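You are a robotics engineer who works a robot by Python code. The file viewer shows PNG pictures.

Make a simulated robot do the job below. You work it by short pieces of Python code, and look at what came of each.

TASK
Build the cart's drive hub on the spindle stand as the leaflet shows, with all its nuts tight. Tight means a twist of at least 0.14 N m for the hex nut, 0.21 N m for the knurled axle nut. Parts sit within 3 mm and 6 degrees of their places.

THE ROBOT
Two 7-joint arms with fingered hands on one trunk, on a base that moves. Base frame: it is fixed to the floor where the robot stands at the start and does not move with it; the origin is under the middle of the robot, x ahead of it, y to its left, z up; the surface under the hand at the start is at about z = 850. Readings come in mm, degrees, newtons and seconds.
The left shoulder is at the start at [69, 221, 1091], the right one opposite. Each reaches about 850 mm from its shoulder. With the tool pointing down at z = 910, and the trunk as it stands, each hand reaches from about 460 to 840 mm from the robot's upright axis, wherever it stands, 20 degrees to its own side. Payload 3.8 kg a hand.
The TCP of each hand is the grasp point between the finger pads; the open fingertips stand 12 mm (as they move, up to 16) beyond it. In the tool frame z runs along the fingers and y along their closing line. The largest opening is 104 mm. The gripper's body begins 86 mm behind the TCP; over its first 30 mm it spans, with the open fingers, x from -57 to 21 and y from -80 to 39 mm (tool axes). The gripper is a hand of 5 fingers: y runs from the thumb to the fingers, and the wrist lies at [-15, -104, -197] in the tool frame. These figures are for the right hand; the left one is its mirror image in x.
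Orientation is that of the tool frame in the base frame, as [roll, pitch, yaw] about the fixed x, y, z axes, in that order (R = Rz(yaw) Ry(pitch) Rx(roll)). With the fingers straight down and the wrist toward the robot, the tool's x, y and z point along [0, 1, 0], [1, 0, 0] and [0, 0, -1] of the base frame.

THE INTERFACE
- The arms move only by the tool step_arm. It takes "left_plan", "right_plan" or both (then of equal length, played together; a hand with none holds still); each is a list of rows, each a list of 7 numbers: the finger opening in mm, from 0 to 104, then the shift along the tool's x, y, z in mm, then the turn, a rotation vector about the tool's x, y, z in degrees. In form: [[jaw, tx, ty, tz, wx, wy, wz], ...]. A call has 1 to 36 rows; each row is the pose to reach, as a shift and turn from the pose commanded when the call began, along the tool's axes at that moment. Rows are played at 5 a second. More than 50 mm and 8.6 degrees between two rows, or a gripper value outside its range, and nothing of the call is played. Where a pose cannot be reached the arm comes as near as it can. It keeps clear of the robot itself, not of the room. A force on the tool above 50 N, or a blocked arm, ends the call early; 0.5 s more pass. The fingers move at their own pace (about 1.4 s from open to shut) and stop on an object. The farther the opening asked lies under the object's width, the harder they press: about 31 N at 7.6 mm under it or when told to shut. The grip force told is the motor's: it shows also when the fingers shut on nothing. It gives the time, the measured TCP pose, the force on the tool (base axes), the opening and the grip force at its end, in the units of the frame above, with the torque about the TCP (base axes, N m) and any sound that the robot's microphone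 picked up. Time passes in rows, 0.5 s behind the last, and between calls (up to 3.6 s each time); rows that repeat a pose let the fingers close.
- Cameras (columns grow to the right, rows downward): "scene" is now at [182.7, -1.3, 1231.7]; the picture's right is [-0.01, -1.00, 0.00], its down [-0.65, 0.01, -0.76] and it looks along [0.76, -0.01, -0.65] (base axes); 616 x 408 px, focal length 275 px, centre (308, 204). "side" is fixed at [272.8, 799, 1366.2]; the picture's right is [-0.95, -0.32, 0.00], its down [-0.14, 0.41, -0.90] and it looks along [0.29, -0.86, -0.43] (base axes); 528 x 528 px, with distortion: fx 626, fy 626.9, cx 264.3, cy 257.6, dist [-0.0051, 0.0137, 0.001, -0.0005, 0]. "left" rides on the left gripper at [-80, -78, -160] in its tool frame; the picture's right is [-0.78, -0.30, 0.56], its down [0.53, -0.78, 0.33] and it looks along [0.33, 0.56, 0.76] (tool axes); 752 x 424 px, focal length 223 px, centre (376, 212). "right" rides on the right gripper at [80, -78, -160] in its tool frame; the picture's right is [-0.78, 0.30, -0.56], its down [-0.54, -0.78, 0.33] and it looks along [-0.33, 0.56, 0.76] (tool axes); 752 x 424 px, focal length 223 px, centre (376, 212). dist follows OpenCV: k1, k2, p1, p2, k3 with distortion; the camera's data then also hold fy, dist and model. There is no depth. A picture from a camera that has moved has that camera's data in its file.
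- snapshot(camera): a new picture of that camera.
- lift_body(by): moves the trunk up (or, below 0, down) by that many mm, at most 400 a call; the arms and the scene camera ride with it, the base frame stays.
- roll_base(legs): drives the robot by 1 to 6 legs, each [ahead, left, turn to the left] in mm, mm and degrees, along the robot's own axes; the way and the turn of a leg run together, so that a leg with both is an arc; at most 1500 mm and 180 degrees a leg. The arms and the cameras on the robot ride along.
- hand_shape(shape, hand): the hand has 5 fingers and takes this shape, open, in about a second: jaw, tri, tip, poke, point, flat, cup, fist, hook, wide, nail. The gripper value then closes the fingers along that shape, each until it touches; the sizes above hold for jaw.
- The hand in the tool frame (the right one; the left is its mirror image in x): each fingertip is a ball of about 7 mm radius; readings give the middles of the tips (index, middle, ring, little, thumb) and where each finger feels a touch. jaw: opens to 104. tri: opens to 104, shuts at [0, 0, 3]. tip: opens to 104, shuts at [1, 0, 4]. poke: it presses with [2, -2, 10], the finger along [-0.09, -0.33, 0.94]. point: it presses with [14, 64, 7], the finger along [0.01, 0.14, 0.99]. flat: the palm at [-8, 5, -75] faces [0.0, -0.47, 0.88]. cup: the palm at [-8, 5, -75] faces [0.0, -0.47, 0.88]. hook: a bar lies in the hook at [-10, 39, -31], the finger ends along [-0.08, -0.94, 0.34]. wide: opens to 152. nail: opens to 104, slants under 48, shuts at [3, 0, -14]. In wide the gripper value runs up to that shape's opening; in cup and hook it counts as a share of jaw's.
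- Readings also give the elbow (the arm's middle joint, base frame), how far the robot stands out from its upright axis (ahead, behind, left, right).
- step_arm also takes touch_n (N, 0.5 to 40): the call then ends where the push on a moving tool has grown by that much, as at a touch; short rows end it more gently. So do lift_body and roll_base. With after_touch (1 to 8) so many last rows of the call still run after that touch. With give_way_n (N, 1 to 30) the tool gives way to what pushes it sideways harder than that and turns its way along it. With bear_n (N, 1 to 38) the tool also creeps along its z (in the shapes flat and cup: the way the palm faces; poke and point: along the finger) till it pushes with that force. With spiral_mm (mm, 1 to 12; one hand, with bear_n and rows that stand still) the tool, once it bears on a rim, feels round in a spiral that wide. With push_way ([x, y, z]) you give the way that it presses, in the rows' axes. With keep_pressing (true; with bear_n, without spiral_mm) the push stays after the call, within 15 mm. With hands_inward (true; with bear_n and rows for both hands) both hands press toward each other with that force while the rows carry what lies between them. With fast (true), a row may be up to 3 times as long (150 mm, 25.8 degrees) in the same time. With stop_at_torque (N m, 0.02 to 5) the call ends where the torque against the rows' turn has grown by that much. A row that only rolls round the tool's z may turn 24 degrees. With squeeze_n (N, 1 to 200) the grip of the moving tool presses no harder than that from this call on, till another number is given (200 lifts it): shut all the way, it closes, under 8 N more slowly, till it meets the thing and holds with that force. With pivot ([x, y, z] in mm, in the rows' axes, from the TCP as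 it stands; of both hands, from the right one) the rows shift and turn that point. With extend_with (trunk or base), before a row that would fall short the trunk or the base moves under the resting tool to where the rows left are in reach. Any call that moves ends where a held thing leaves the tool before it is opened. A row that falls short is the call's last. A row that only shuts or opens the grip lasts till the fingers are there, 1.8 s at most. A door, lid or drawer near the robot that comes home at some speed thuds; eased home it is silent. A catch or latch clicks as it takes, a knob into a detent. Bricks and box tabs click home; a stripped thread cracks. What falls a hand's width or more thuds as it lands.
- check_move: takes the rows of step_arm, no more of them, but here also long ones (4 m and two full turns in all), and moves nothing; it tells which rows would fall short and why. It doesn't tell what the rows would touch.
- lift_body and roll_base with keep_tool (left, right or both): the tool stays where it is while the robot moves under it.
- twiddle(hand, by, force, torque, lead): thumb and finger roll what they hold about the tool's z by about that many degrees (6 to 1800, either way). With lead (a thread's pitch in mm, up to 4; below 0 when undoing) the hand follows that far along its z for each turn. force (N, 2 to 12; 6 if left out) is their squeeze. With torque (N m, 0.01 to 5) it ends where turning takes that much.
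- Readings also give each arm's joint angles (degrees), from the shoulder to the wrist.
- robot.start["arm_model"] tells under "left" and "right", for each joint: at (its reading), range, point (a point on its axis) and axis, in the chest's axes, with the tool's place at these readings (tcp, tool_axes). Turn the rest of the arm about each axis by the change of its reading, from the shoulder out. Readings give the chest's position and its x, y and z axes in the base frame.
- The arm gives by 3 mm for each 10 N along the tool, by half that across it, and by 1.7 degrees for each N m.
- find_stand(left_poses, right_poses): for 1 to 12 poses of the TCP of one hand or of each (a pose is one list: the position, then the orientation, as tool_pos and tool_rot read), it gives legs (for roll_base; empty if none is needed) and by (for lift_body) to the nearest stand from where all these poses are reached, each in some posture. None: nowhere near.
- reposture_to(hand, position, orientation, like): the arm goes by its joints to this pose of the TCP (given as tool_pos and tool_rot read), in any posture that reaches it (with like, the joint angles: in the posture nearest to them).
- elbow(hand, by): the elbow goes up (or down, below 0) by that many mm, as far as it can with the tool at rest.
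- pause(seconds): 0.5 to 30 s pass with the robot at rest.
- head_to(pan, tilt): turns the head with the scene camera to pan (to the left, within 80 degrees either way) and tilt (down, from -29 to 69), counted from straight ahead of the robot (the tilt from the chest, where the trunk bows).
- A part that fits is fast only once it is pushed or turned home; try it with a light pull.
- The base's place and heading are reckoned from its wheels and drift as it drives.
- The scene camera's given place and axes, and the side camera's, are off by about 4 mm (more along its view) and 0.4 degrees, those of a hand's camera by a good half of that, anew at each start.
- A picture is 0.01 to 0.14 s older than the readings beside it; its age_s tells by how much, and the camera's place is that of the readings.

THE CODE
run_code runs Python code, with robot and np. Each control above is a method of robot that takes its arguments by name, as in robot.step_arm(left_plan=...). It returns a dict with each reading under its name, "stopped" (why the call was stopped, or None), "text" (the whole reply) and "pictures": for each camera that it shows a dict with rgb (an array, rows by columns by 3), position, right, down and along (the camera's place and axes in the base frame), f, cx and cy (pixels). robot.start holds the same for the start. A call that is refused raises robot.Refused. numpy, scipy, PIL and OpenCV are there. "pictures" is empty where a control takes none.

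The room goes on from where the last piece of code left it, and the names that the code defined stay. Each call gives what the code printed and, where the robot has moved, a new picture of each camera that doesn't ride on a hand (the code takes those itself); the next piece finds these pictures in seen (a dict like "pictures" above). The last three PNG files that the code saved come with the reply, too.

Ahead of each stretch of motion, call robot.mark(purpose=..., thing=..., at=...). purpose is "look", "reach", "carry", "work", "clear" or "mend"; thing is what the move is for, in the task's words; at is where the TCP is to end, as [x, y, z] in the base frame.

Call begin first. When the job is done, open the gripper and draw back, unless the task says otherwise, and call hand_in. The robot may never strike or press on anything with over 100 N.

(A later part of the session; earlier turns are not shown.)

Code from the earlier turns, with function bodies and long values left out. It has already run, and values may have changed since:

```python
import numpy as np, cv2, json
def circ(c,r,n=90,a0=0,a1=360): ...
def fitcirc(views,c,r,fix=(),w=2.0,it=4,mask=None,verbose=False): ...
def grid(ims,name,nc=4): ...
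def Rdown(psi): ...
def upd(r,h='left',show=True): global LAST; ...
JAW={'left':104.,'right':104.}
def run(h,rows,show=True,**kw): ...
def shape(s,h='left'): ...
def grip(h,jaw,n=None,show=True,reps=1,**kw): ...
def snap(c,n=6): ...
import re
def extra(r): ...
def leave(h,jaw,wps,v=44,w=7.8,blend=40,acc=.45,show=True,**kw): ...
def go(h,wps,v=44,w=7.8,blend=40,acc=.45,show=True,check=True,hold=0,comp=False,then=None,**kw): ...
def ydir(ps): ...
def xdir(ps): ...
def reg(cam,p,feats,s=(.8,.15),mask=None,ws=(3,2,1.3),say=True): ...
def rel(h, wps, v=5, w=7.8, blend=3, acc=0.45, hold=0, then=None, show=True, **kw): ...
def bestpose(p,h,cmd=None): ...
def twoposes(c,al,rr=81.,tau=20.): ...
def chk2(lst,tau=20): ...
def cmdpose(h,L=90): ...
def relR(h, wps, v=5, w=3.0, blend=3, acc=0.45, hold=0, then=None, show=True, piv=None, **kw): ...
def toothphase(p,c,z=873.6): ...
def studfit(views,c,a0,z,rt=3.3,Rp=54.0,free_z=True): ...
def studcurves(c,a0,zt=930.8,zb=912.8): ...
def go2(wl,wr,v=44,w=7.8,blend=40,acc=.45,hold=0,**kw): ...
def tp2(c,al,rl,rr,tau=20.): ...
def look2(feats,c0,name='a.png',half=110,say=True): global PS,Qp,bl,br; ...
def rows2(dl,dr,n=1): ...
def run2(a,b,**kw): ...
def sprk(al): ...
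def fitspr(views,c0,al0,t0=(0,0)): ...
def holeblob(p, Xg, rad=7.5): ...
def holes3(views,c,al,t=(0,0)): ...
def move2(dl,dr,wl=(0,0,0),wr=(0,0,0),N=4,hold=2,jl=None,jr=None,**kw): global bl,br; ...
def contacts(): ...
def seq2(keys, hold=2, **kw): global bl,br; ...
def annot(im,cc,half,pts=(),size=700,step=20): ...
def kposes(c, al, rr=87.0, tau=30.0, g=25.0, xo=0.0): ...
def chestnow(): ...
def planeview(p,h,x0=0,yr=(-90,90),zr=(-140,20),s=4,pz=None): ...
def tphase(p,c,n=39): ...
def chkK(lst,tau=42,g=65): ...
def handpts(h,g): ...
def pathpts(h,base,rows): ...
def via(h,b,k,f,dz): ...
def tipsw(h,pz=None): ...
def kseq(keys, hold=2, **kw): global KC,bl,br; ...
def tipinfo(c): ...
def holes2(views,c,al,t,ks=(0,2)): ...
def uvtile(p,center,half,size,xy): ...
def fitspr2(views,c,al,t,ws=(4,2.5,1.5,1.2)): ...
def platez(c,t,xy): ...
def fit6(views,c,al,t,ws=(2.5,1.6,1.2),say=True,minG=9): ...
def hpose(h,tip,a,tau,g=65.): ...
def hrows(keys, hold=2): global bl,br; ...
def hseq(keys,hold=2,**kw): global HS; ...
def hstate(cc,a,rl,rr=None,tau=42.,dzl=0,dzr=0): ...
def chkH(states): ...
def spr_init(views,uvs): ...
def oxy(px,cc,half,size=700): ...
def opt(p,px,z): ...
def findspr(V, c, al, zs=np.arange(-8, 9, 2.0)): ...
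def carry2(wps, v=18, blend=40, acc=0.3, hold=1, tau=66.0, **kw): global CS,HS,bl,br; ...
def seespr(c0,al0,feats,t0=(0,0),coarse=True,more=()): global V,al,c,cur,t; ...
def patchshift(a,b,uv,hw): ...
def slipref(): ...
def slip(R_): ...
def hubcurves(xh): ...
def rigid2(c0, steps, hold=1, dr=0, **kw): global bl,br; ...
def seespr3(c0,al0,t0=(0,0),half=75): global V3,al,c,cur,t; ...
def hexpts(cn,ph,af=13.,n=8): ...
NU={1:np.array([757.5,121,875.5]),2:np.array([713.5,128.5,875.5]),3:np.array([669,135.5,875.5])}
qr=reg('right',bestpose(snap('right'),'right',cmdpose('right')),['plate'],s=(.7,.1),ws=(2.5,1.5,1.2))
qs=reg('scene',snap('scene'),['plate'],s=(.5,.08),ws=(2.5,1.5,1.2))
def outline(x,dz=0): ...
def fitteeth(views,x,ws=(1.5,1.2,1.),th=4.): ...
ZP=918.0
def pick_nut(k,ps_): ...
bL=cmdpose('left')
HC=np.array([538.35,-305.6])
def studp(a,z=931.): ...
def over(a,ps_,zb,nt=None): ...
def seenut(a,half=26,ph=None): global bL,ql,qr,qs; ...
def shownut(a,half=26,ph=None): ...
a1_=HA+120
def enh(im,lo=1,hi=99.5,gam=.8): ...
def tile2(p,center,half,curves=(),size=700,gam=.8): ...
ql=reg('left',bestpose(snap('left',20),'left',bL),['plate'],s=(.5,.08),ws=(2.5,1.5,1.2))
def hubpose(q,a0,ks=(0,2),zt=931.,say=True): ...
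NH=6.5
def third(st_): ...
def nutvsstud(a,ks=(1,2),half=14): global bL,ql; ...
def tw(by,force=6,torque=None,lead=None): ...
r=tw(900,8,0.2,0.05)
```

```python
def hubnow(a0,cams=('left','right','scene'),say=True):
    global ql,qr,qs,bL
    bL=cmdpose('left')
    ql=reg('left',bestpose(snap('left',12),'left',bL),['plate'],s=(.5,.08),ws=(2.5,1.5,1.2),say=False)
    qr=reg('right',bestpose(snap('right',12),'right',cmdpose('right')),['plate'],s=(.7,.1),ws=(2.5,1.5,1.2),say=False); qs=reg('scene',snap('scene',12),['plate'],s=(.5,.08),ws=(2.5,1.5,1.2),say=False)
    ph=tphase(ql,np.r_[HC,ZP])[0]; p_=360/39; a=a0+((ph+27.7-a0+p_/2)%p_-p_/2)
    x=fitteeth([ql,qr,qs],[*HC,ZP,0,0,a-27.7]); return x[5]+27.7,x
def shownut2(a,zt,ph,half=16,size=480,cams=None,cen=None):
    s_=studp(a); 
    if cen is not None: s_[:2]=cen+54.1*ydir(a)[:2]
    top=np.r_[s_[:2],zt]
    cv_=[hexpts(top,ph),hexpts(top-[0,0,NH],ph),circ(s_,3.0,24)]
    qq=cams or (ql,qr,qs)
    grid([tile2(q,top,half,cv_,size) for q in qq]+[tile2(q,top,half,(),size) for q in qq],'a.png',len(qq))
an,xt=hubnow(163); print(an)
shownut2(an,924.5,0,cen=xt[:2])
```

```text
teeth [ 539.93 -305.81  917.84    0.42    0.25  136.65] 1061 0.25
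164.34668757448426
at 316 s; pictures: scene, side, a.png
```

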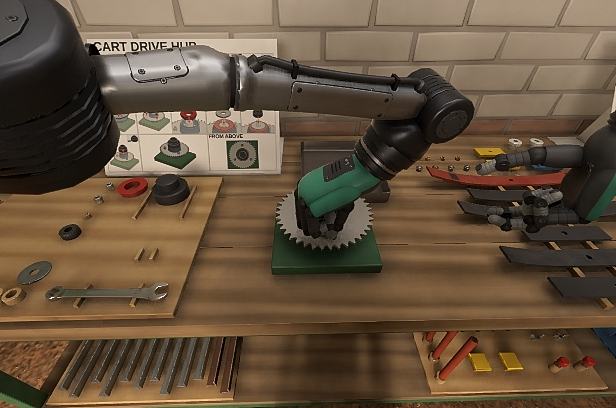

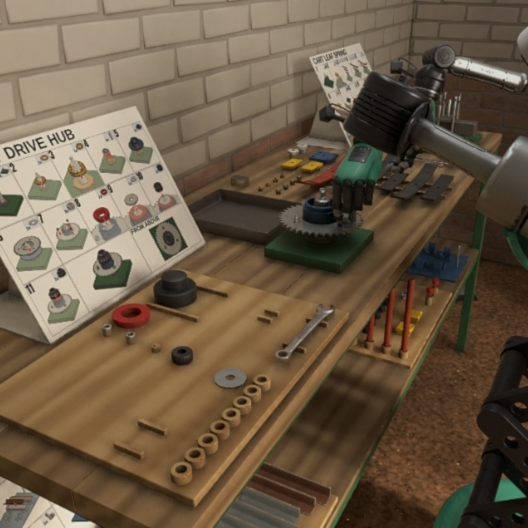

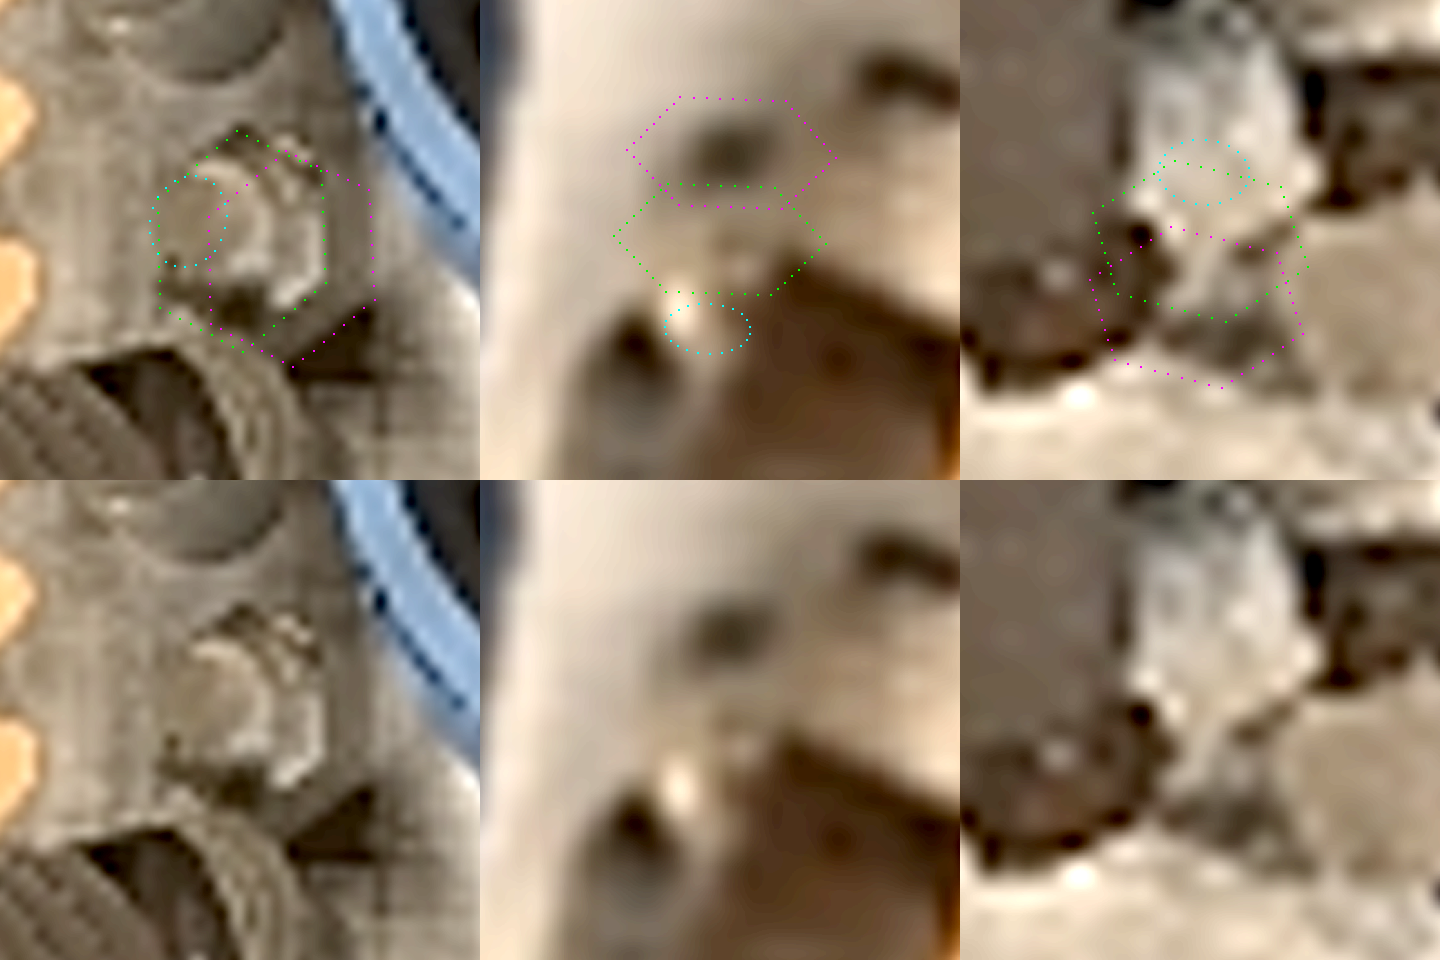

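```python
robot.mark(purpose='work',thing='hex nut',at=[float(v) for v in bL[0]+[.5,-2.4,-1]])
b0=cmdpose('left'); sh_=b0[1].T@np.array([.5,-2.4,0])
r=run('left',[[16.,*sh_,0,0,0]]*3+[[0.,*sh_,0,0,0]]*3,bear_n=4,squeeze_n=30); extra(r); print(r.get('left_mean force'),r['left_touch'],r['left_fingertips'][0],r['left_fingertips'][4])
d_=nutvsstud(an,half=18)
```

```text
t 322.6 stopped: None
  left [487.2, -291.7, 930.6] [179.8, 0.0, 170.2] F [0.3, 0.1, 3.8] M [0.03, -0.01, 0.02] gap 16.9 grip 0.1
[0.35, -0.29, 3.83] [[-3.1, 17.1, 11.9], None, None, None, None] [-0.2, 15.5, 4.0] [0.2, -15.8, 2.8]
neck [ 539.89 -306.23]
 stud 1 [ 552.75 -357.83  931.      3.35] r 53.17 ang 163.99
 stud 2 [ 578.86 -268.21  931.      2.93] r 54.44 ang 164.30
cmd [ 485.94 -291.3   928.41] read [ 487.2 -291.7  930.6] cam [ 487.01 -291.58  929.9 ] 
stud [ 488.2  -290.41] [ 487.85 -291.45] nut [ 488.58 -289.22  930.31] fit [ 488.48 -291.54] [-1.45  0.29 -0.41] 
needed shift [-0.55 -1.71] (fit: [-0.46  0.61] )
at 325 s; pictures: scene, side, a.png
```

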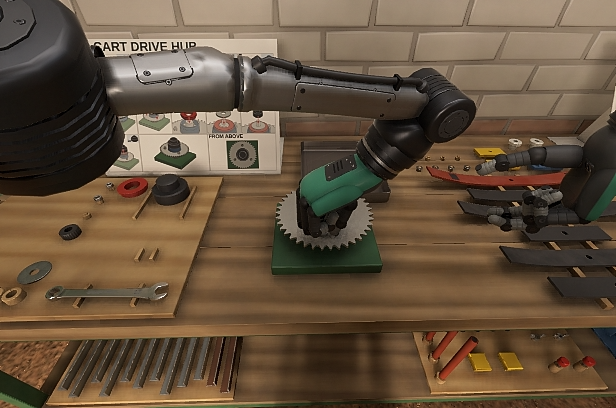

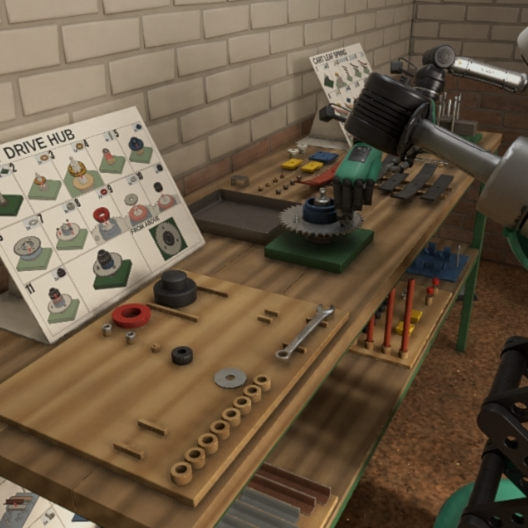

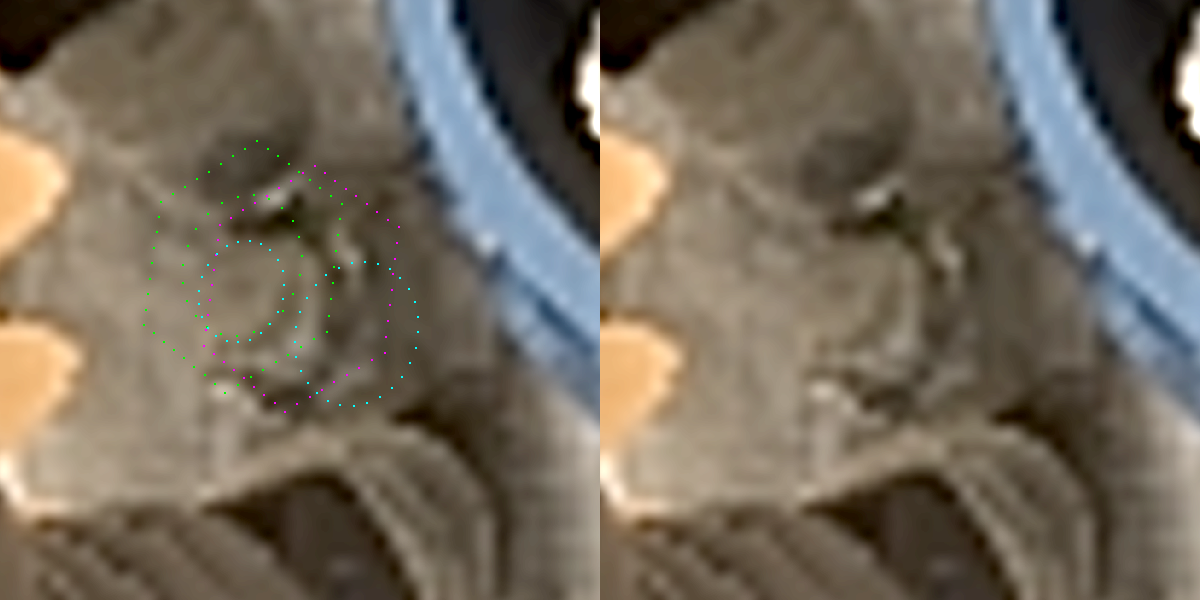

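```python
print(r['text']); print('-----'); q=robot.snapshot(camera='left'); print(q['text'])
```

```text
time_s: 322.6
left_tool_pos: [487.2, -291.7, 930.6]
left_tool_rot: [179.8, 0.0, 170.2]
left_force: [0.3, 0.1, 3.8]
left_mean force: [0.35, -0.29, 3.83]
left_moment: [0.03, -0.01, 0.02]
left_finger_gap: 16.9
left_grasp_force: 0.1
left_shape: tip
left_fingertips: [[-0.2, 15.5, 4.0], [8.6, -3.6, -46.9], [25.2, -6.9, -54.9], [35.7, -8.1, -62.1], [0.2, -15.8, 2.8]]
left_touch: [[-3.1, 17.1, 11.9], -, -, -, -]
left_joint angles: [120.9, -4.7, -105.7, 74.5, 103.1, -115.2, 163.4]
left_elbow: [395.1, -70.1, 1178.4]
right_tool_pos: [448.5, -518.7, 996.4]
right_tool_rot: [-120.0, 0.1, -33.0]
right_force: [0.1, 0.6, -0.5]
right_mean force: [0.05, -0.02, 0.03]
right_moment: [0.03, -0.02, -0.03]
right_finger_gap: 65.0
right_grasp_force: 0.0
right_shape: tri
right_fingertips: [[8.0, 40.2, 4.1], [-8.8, 40.1, 4.4], [-24.7, -7.1, -55.7], [-36.0, -8.1, -61.3], [-0.1, -39.4, 3.5]]
right_joint angles: [95.3, 82.9, -66.8, 114.1, -70.6, 86.6, -33.9]
right_elbow: [66.3, -703.4, 1097.8]
left joints allow a turn about the tool's z of: [320.0, -30.0]
trunk travel left (down, up): [-174.0, 282.0]
robot x, y, heading: [25.8, -176.5, -9.9]
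stands out: [504.0, 358.0, 355.0, 575.0]
chest position: [56.5, -183.7, 1098.8]
chest axes: [[0.9631, -0.1724, -0.2068], [0.1762, 0.9844, 0.0002], [0.2036, -0.0366, 0.9784]]
head pan, tilt: [-0.9, 28.6]
-----
taken
at 325 s; pictures: none, as the robot has not moved
```

```python
r=grip('left',0,30,reps=2); extra(r); print(r.get('left_mean force'))
d_=nutvsstud(an,half=18)
```

```text
t 325.4 stopped: None
  left [487.0, -291.6, 930.4] [179.8, 0.0, 170.3] F [-0.5, 0.5, 2.6] M [0.05, 0.03, 0.02] gap 17.9 grip 0.1
  tips [[-0.2, 15.5, 4.0], [8.6, -3.6, -46.9], [25.2, -6.9, -54.9], [35.7, -8.1, -62.1], [0.2, -15.8, 2.8]] ['left_touch: [[-3.3, 16.9, 12.1], -, -, -, -]']
[-0.2, 0.19, 3.08]
neck [ 539.95 -306.28]
 stud 1 [ 552.91 -358.42  931.      3.01] r 53.73 ang 163.96
 stud 2 [ 579.06 -268.2   931.      2.95] r 54.59 ang 164.24
cmd [ 485.94 -291.3   928.41] read [ 487.  -291.6  930.4] cam [ 486.93 -291.62  929.71] 
stud [ 487.85 -290.67] [ 487.92 -291.46] nut [ 488.51 -289.25  930.12] fit [ 488.58 -291.78] [-1.65  0.13 -0.41] 
needed shift [-0.62 -1.81] (fit: [-0.7   0.71] )
at 325 s; pictures: scene, side, a.png
```

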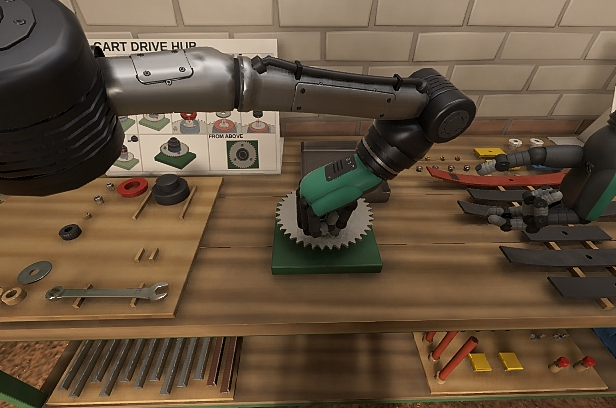

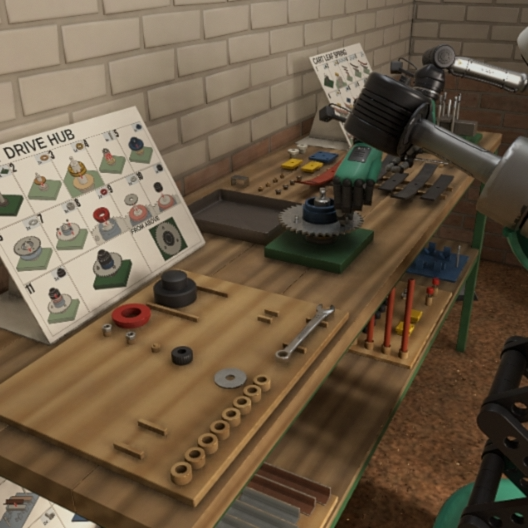

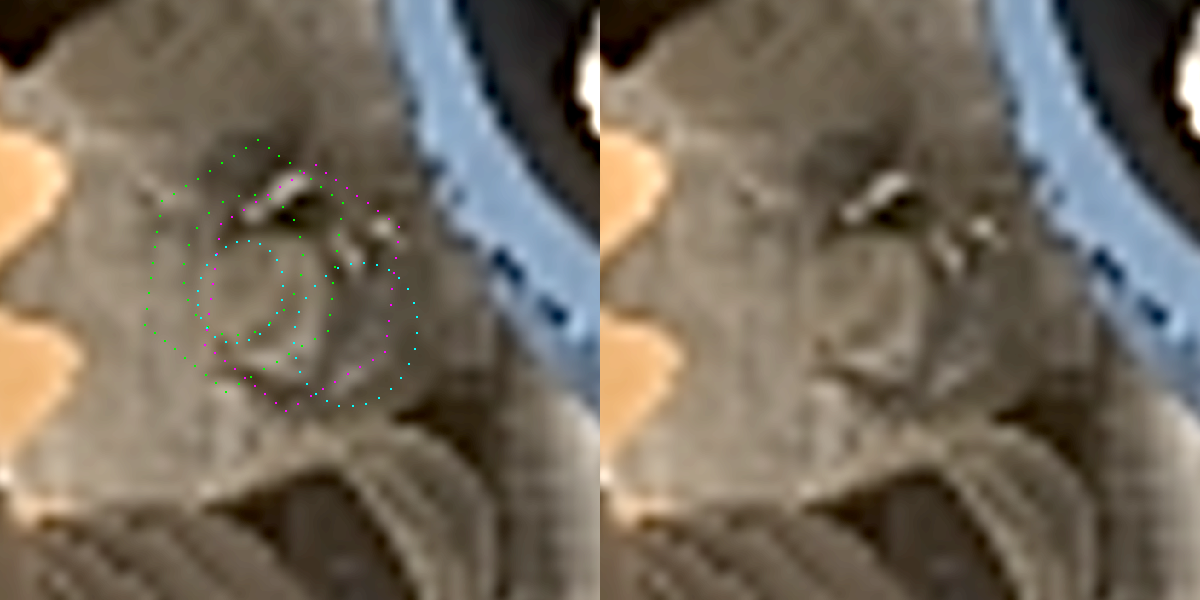

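```python
robot.mark(purpose='reach',thing='hex nut',at=[float(v) for v in bL[0]+[0,0,8]])
r=rel('left',[([0,0,8],0,40)],v=5)
shape('nail','left')
r=grip('left',26)
hubnow(an); 
for g_ in (26,20,13,6,0):
    t_=robot.check_move(left_plan=[[g_,0,0,0,0,0,0]])['text']; T_=np.array(json.loads(re.search(r'\(base frame\): (\[\[.*?\]\])',t_).group(1))); print(g_,np.round((T_-bL[0])@bL[1],1)[[0,4]].tolist())
print(t_)
P_,R_=ql['tool']
grid([tile2(ql,P_+[0,0,8],40,(),600),tile2(qr,P_+[0,0,15],60,(),600)],'a.png',2)
```

```text
t 326.7 stopped: None
  left [485.7, -290.8, 937.1] [179.9, -0.1, 170.2] F [0.7, 0.5, -0.4] M [-0.02, -0.01, 0.01] gap 39.1 grip 0.1
t 327.6 stopped: None
  left [485.6, -290.8, 937.1] [179.9, -0.1, 170.2] F [0.7, -0.1, -0.2] M [0.0, 0.01, 0.04] gap 96.9 grip 0.0
[[0.4, 57.2, 1.8], [8.6, -3.6, -46.9], [25.2, -6.9, -54.9], [35.7, -8.1, -62.1], [0.1, -58.5, 1.9]]
t 329.7 stopped: None
  left [485.6, -290.8, 937.0] [179.9, -0.1, 170.2] F [-0.7, 0.5, 0.6] M [0.04, 0.0, -0.02] gap 26.3 grip 0.2
  tips [[-1.7, 21.0, -14.3], [8.6, -3.6, -46.9], [24.6, -6.7, -55.6], [35.7, -8.1, -62.1], [-2.6, -20.0, -16.0]] []
teeth [ 540.12 -305.4   918.12   -0.15    0.15  136.2 ] 1313 0.26
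26 [[-2.6, 19.9, -13.7], [-2.5, -19.7, -15.8]]
20 [[-2.6, 19.9, -13.7], [-2.5, -19.7, -15.8]]
13 [[-2.6, 19.9, -13.7], [-2.5, -19.7, -15.8]]
6 [[-2.6, 19.9, -13.7], [-2.5, -19.7, -15.8]]
0 [[-2.6, 19.9, -13.7], [-2.5, -19.7, -15.8]]
every row is in reach
left fingertips at the last pose, as now bent (base frame): [[492.0, -272.0, 950.0], [478.0, -294.0, 983.0], [460.0, -294.0, 992.0], [449.0, -293.0, 998.0], [485.0, -311.0, 952.0]]
at 330 s; pictures: scene, side, a.png
```

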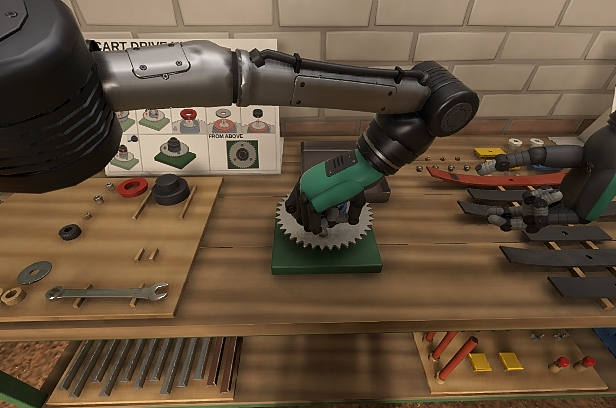

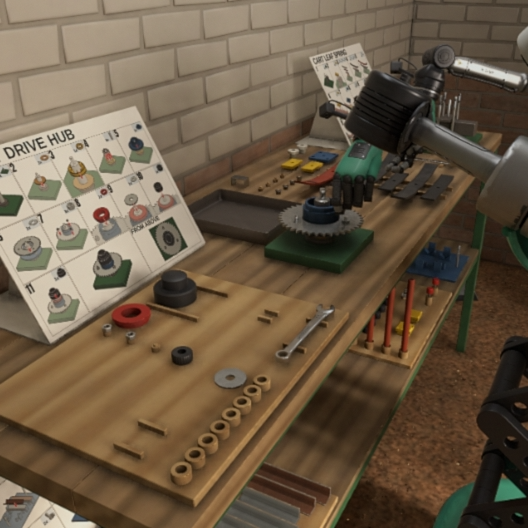

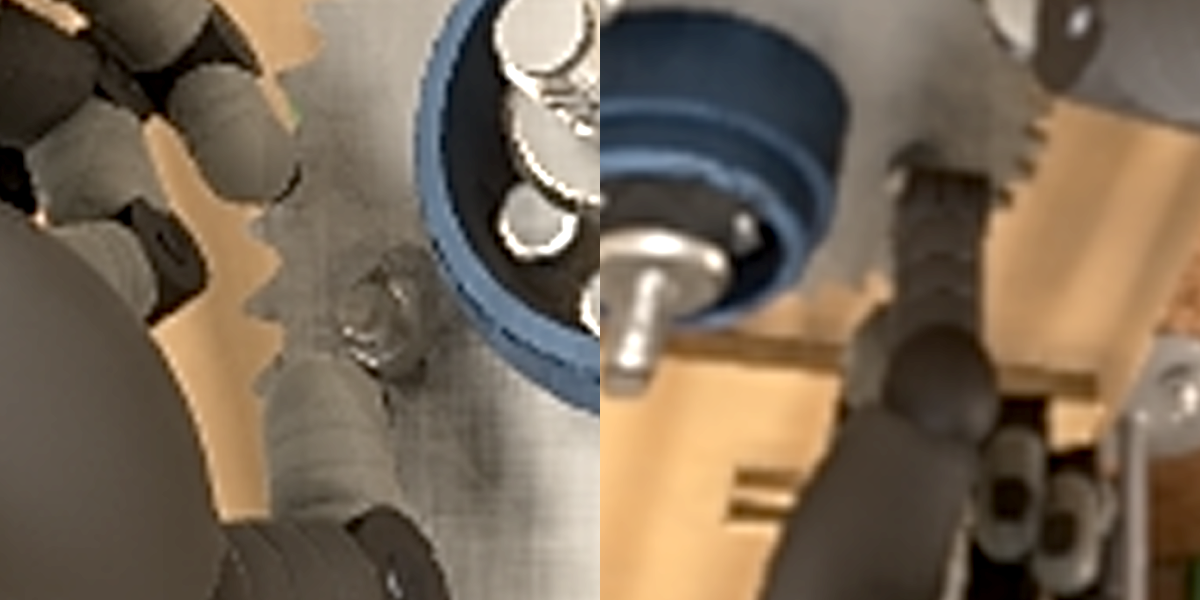

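```python
tg_=np.array([484.3,-290.6,908.])
robot.mark(purpose='reach',thing='hex nut',at=[484.3,-290.6,911.])
r=go('left',[(tg_+[0,0,14],80,24),(tg_,80,24)],v=4,blend=2,touch_n=2.5,hold=1)
print(r['left_touch'],r['left_fingertips'][0],r['left_fingertips'][4],r['left_joint angles'])
an,xt=hubnow(an); print(bL[0],ql['tool'][0])
shownut2(an,924.5,0,half=24,size=600,cams=(ql,qr),cen=xt[:2])
```

```text
meas-cmd [-0.4   0.37  0.75]
t 332.3 stopped: stopped in row 11 (left hand): the force on the tool changed by as much as was asked; the commanded pose now lies on the row's line, as far along as the tool got
  left [483.9, -292.1, 911.2] [179.9, 0.0, 170.2] F [0.4, -0.5, 1.4] M [0.01, -0.01, -0.02] gap 25.7 grip 0.0
  >> stopped in row 11 (left hand): the force on the tool changed by as much as was asked; the commanded pose now lies on the row's line, as far along as the tool got
[[-6.4, 15.4, -7.4], None, None, None, None] [-3.1, 19.4, -14.2] [-1.7, -21.6, -15.0] [118.1, -4.4, -105.7, 75.4, 101.0, -114.4, 164.8]
teeth [ 540.09 -305.86  917.81    0.05    0.22  136.31] 1216 0.28
[ 484.84 -290.77  910.71] [ 485.11 -291.18  910.64]
at 332 s; pictures: scene, side, a.png
```

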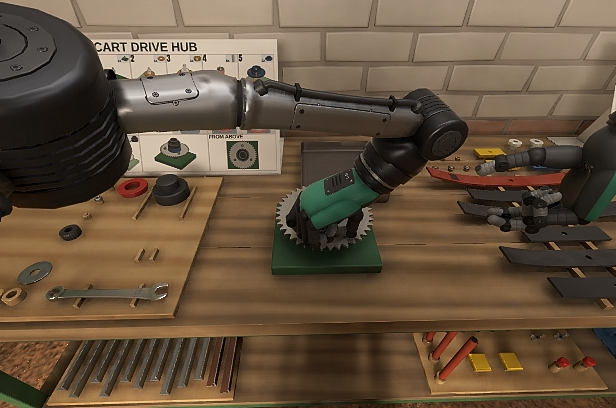

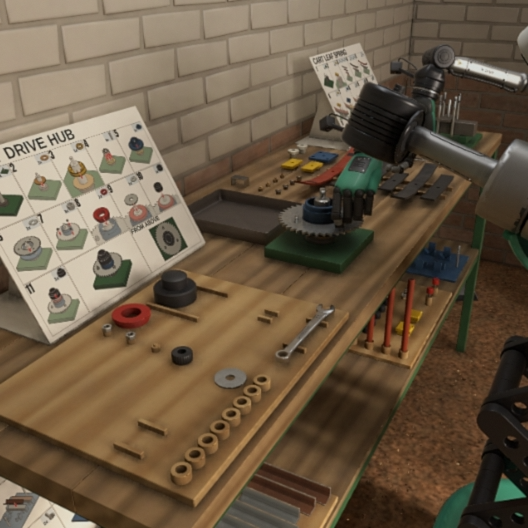

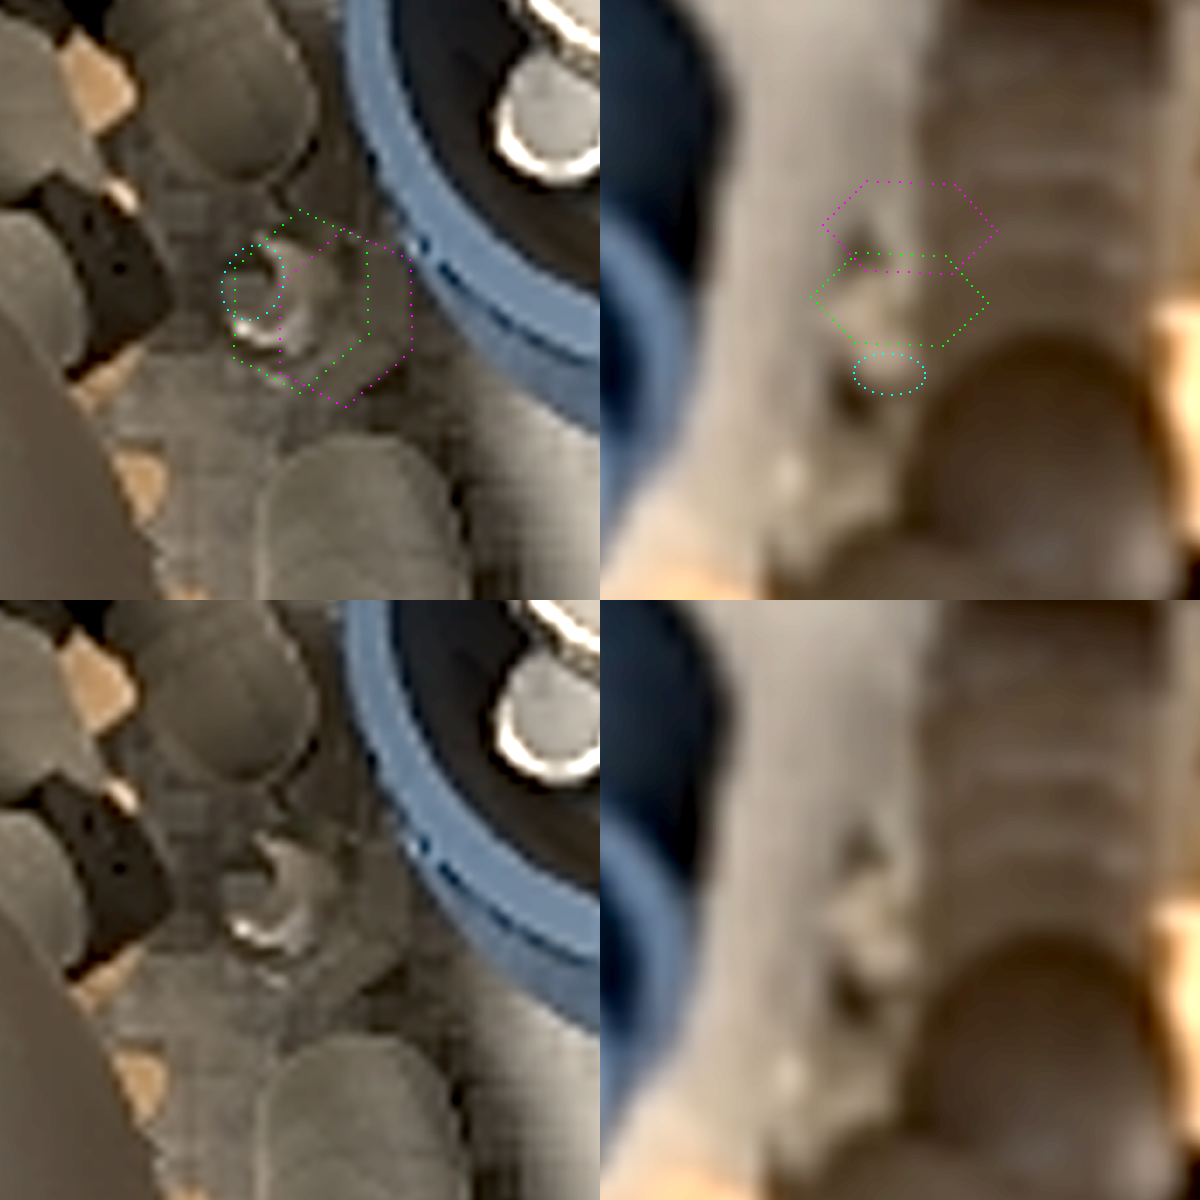

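```python
robot.mark(purpose='work',thing='hex nut',at=[float(v) for v in bL[0]])
r=tw(360,10,0.2,0.05)
an,xt=hubnow(an); print(an,bL[0],ql['tool'][0])
shownut2(an,924.5,0,half=24,size=600,cams=(ql,qr),cen=xt[:2])
```

```text
t 363.3 stopped: None
  left [484.6, -290.9, 913.4] [179.9, -0.1, 170.2] F [-0.2, 0.2, 0.4] M [0.0, 0.03, 0.01] gap 17.6 grip 0.2
  >> fingers rolled: 360.0
  >> strokes: 14
[-3.7, 16.0, -14.0] [-4.2, -16.7, -16.1] None [118.3, -4.3, -105.4, 75.4, 101.1, -114.7, 164.6]
teeth [ 537.99 -306.35  917.33   -0.26   -0.05  134.13] 1382 0.22
161.82846841494586 [ 484.52 -290.79  913.93] [ 485.17 -291.24  913.94]
at 363 s; pictures: scene, side, a.png
```

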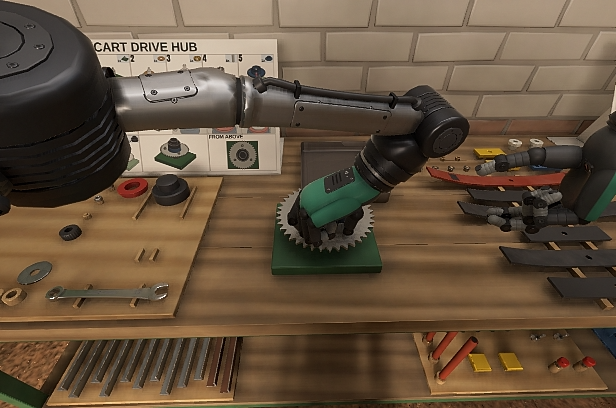

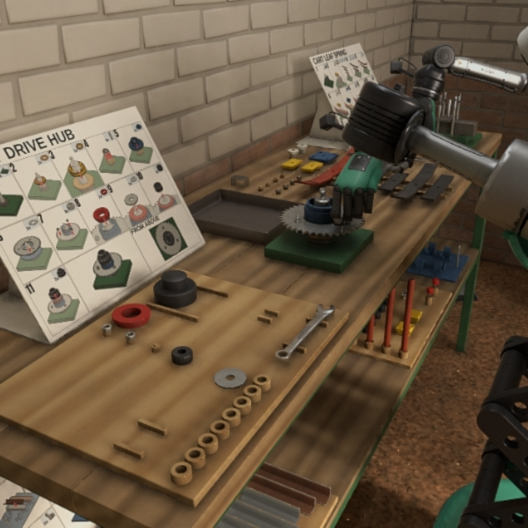

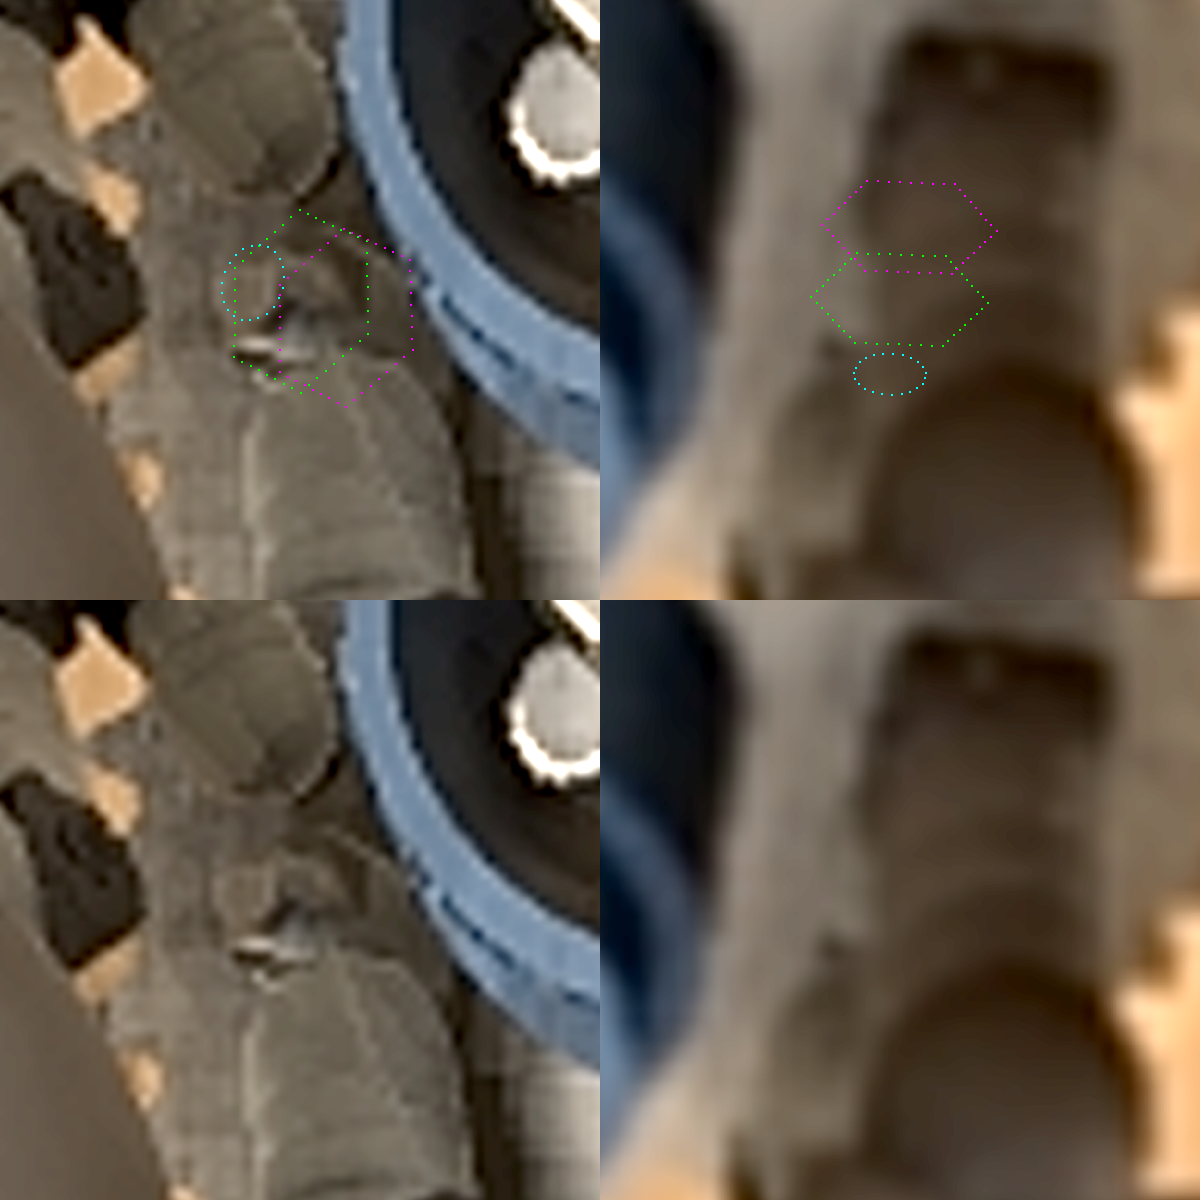

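```python
robot.mark(purpose='work',thing='hex nut',at=[483.8,-290.2,911.2])
r=go('left',[(np.array([483.8,-290.2,911.3]),80,21)],v=2,then=0,squeeze_n=30)
print(r['left_touch'],r['left_fingertips'][0],r['left_fingertips'][4])
def wturn(deg,N,tq=None,hold=2,piv=(-3,0,0),**kw):
    rows=[[0,0,0,0,0,0,deg*(i+1)/N] for i in range(N)]; rows+=[rows[-1]]*hold
    if tq: kw['stop_at_torque']=tq
    r=run('left',rows,pivot=list(piv),**kw); extra(r); print('  ',r['left_touch'],r['left_fingertips'][0],r['left_fingertips'][4],r.get('left_mean force')); return r
if r['left_grasp_force']>8:
    r=wturn(30,8,0.2)
an,xt=hubnow(an); print(an,bL[0],ql['tool'][0])
shownut2(an,924.5,0,half=24,size=600,cams=(ql,qr),cen=xt[:2])
```

```text
meas-cmd [ 0.08 -0.11 -0.53]
t 365.5 stopped: None
  left [484.6, -290.2, 911.3] [-180.0, -0.1, 170.3] F [1.2, 0.3, -0.1] M [-0.03, -0.03, -0.02] gap 10.0 grip 30.2
[[-0.5, 6.3, -9.1], None, None, None, [1.0, -6.7, -8.9]] [-2.6, 10.3, -14.4] [-3.1, -13.6, -16.0]
t 368.8 stopped: None
  left [484.6, -287.7, 912.6] [180.0, 0.2, 140.4] F [-1.6, 1.5, 3.9] M [-0.03, 0.01, 0.2] gap 7.0 grip 29.9
   [[-3.4, 6.7, -7.0], None, None, None, [-1.3, -6.9, -7.0]] [-3.1, 11.1, -13.2] [-5.5, -12.9, -14.7] [-1.84, 1.87, 3.76]
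teeth [ 537.99 -307.51  917.44    0.05    0.38  133.76] 1272 0.27
161.46031642387513 [ 484.82 -288.94  911.19] [ 484.77 -289.06  912.44]
at 369 s; pictures: scene, side, a.png
```

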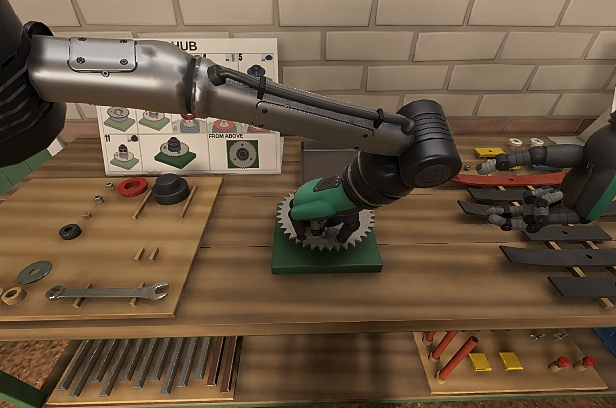

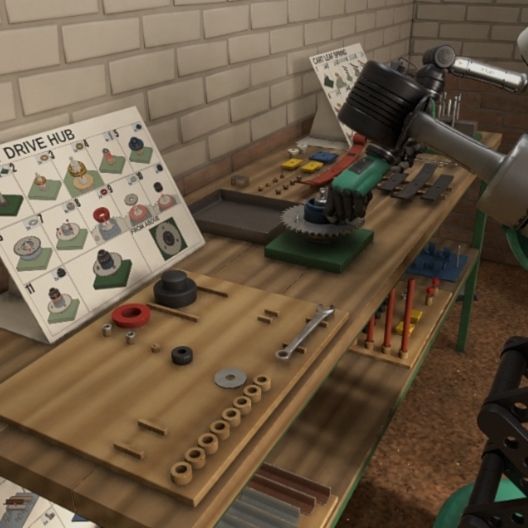

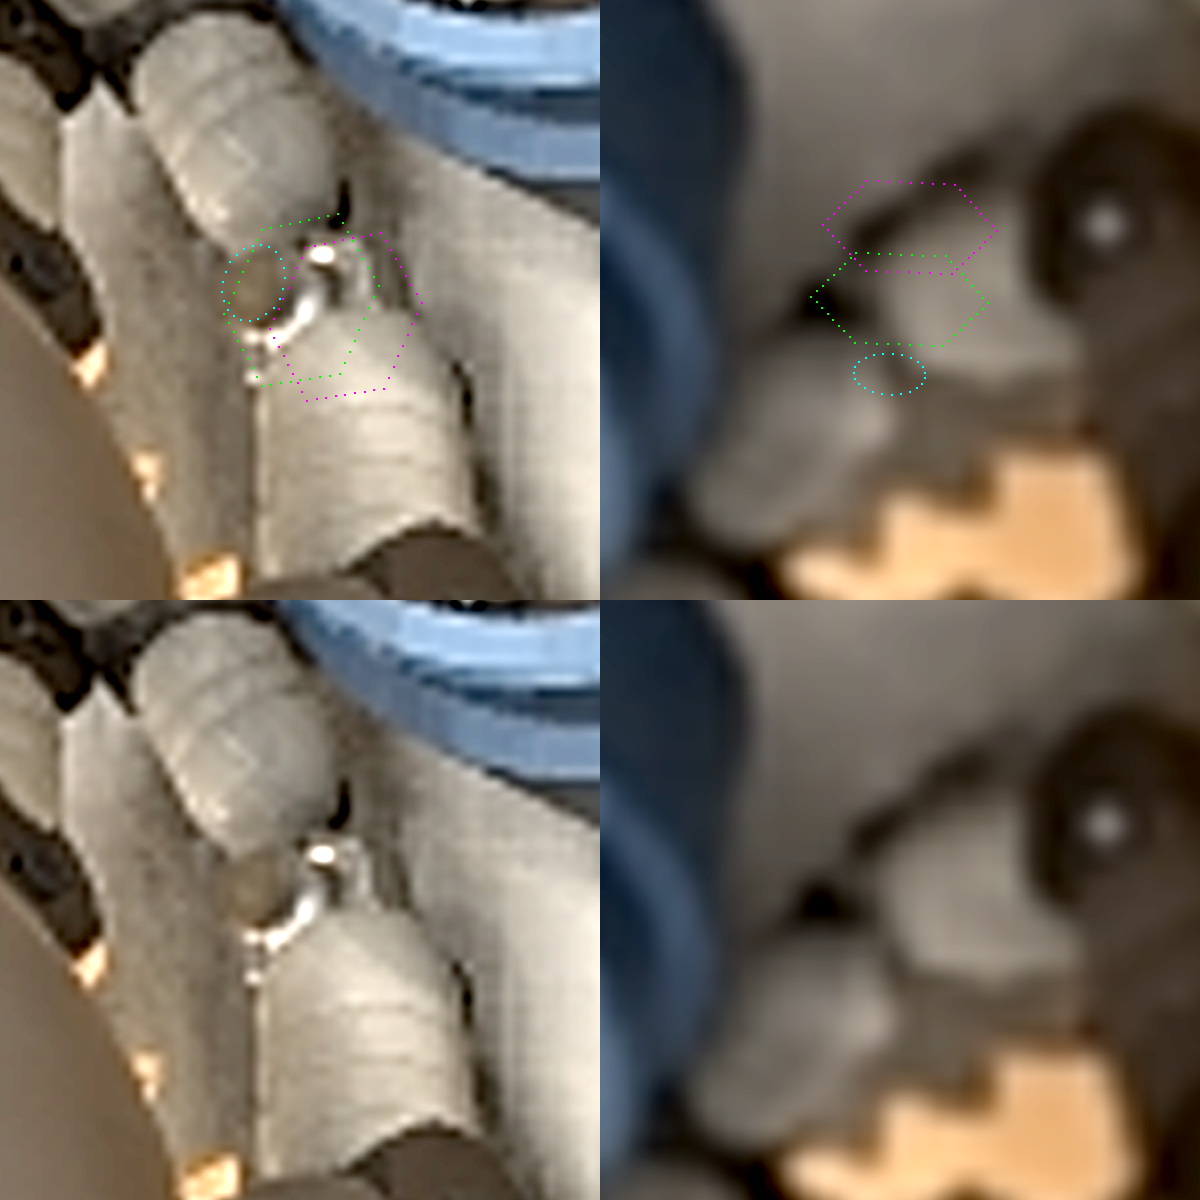

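```python
r=robot.pause(seconds=.5); print(r['left_moment'],r['left_mean force'])
HA=41.5; HC=np.array([538.3,-306.3])
PC=np.array([-2.8,-.2,0])   # nail pinch centre in the tool frame
def nutgrasp(k,ps_):
    g_=NU[k]-Rdown(ps_)@PC; g_[2]=863.0; return g_
g2_=nutgrasp(2,21); b0=cmdpose('left')
robot.mark(purpose='reach',thing='hex nut',at=[float(v) for v in g2_])
r=leave('left',24,[(b0[0]+[0,0,45],50,26,22),(g2_+[-25,-50,65],22,26,40),(g2_+[0,0,16],21,26)],v=40,hold=1) if False else leave('left',24,[(b0[0]+[0,0,45],50,26,22),(g2_+[-25,-50,65],22,26,40),(g2_+[0,0,16],21,26)],v=40)
bL=cmdpose('left'); ql=reg('left',bestpose(snap('left'),'left',bL),['cp_t','rd_o','rd_i'],s=(.5,.08),ws=(2.5,1.5,1.2)); print(bL[0])
qr=reg('right',bestpose(snap('right',12),'right',cmdpose('right')),['plate'],s=(.7,.1),ws=(2.5,1.5,1.2),say=False); qs=reg('scene',snap('scene',12),['plate'],s=(.5,.08),ws=(2.5,1.5,1.2),say=False)
xt=fitteeth([qr,qs],[*HC,ZP,0,0,HA-27.7]); HA=xt[5]+27.7; print(HA)
top=np.r_[xt[:2]+54.1*ydir(HA+120)[:2],924.5]
grid([tile2(ql,NU[2],22,[hexpts(NU[2],-9),circ(NU[2],4,30)],480)]+[tile2(q,top,16,[hexpts(top,0),hexpts(top-[0,0,NH],0),circ(top+[0,0,6.5],3,20)],480) for q in(qr,qs)],'a.png',3)
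```

```text
[-0.02, -0.01, 0.16] [-1.16, 0.92, 3.35]
t 374.0 stopped: None
  left [713.2, 131.0, 879.9] [-179.8, -0.2, 111.1] F [0.4, 0.6, 0.1] M [0.01, -0.03, -0.02] gap 26.2 grip 0.1
 reg left [ 0.96 -0.03  0.45 -0.08  0.06 -0.05] 174 0.2 [712.63 130.48 878.24]
[712.36 131.34 879.11]
teeth [ 536.39 -306.94  918.58    0.07    0.19   14.01] 981 0.2
41.70857391876037
at 374 s; pictures: scene, side, a.png
```

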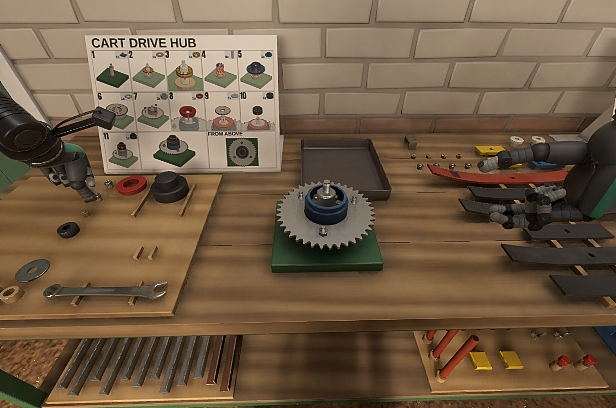

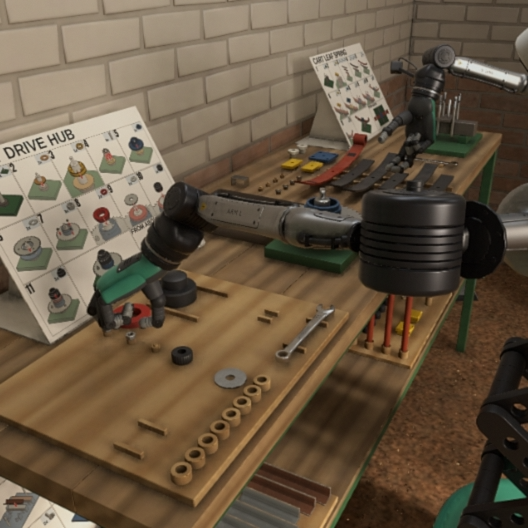

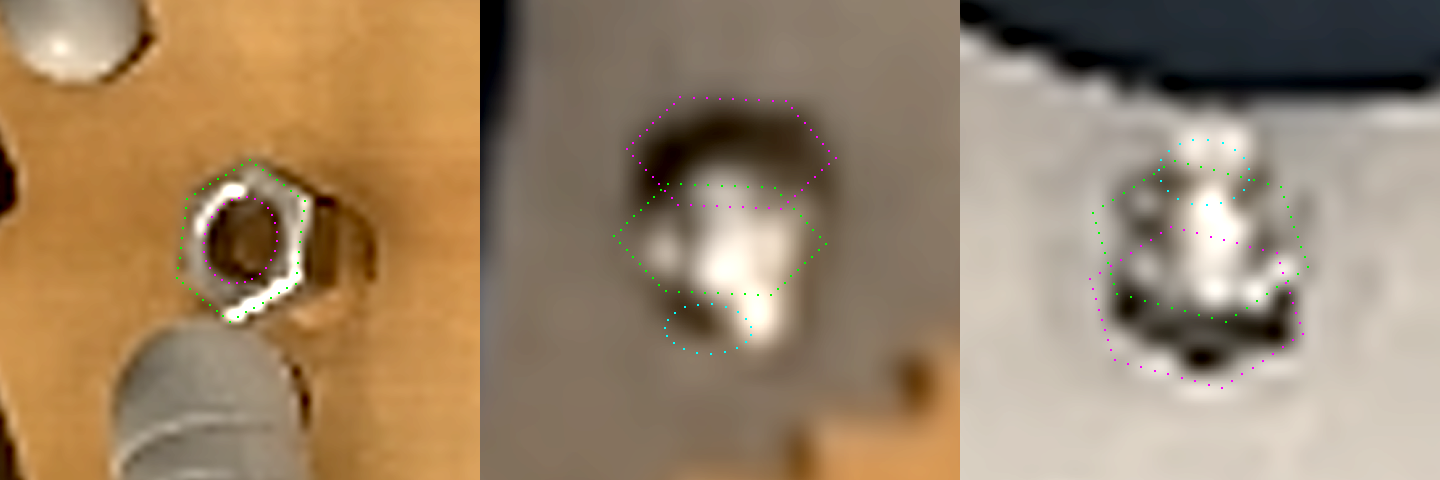

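```python
robot.mark(purpose='reach',thing='hex nut',at=[float(v) for v in g2_])
r=go('left',[(g2_+[.3,.3,0],21,23)],v=5,hold=1,then=0,squeeze_n=7,touch_n=4)
print(r['left_touch'],r['left_fingertips'][0],r['left_fingertips'][4])
bL=cmdpose('left'); ql=reg('left',bestpose(snap('left',12),'left',bL),['cp_t','rd_o','rd_i'],s=(.5,.08),ws=(2.5,1.5,1.2)); print(bL[0])
P_,R_=ql['tool']; nt_=fitcirc([ql],NU[2],4.2,fix=(2,3),w=2); NT=R_.T@(nt_[:3]-P_); print(nt_,NT)
grid([tile2(ql,NU[2],18,[hexpts(nt_[:3],-9),circ(nt_[:3],4.2,30),hexpts(nt_[:3]-[0,0,NH],-9)],600),tile2(ql,NU[2],18,(),600)],'a.png',2)
```

```text
meas-cmd [ 0.84 -0.34  0.79]
t 376.9 stopped: None
  left [712.2, 131.7, 864.3] [-179.8, -0.1, 111.1] F [0.2, 0.5, 0.6] M [-0.04, -0.01, 0.02] gap 7.5 grip 7.3
[[-0.4, 5.4, -8.7], None, None, None, [-1.5, -8.3, -11.4]] [-4.2, 10.4, -12.5] [-2.9, -13.7, -14.8]
 reg left [ 1.14 -0.09  0.94 -0.09  0.03 -0.04] 175 0.21 [712.82 131.16 862.4 ]
[712.93 131.68 863.15]
[712.89 127.18 875.5    4.2 ] [ -3.72  -1.41 -13.1 ]
at 377 s; pictures: scene, side, a.png
```

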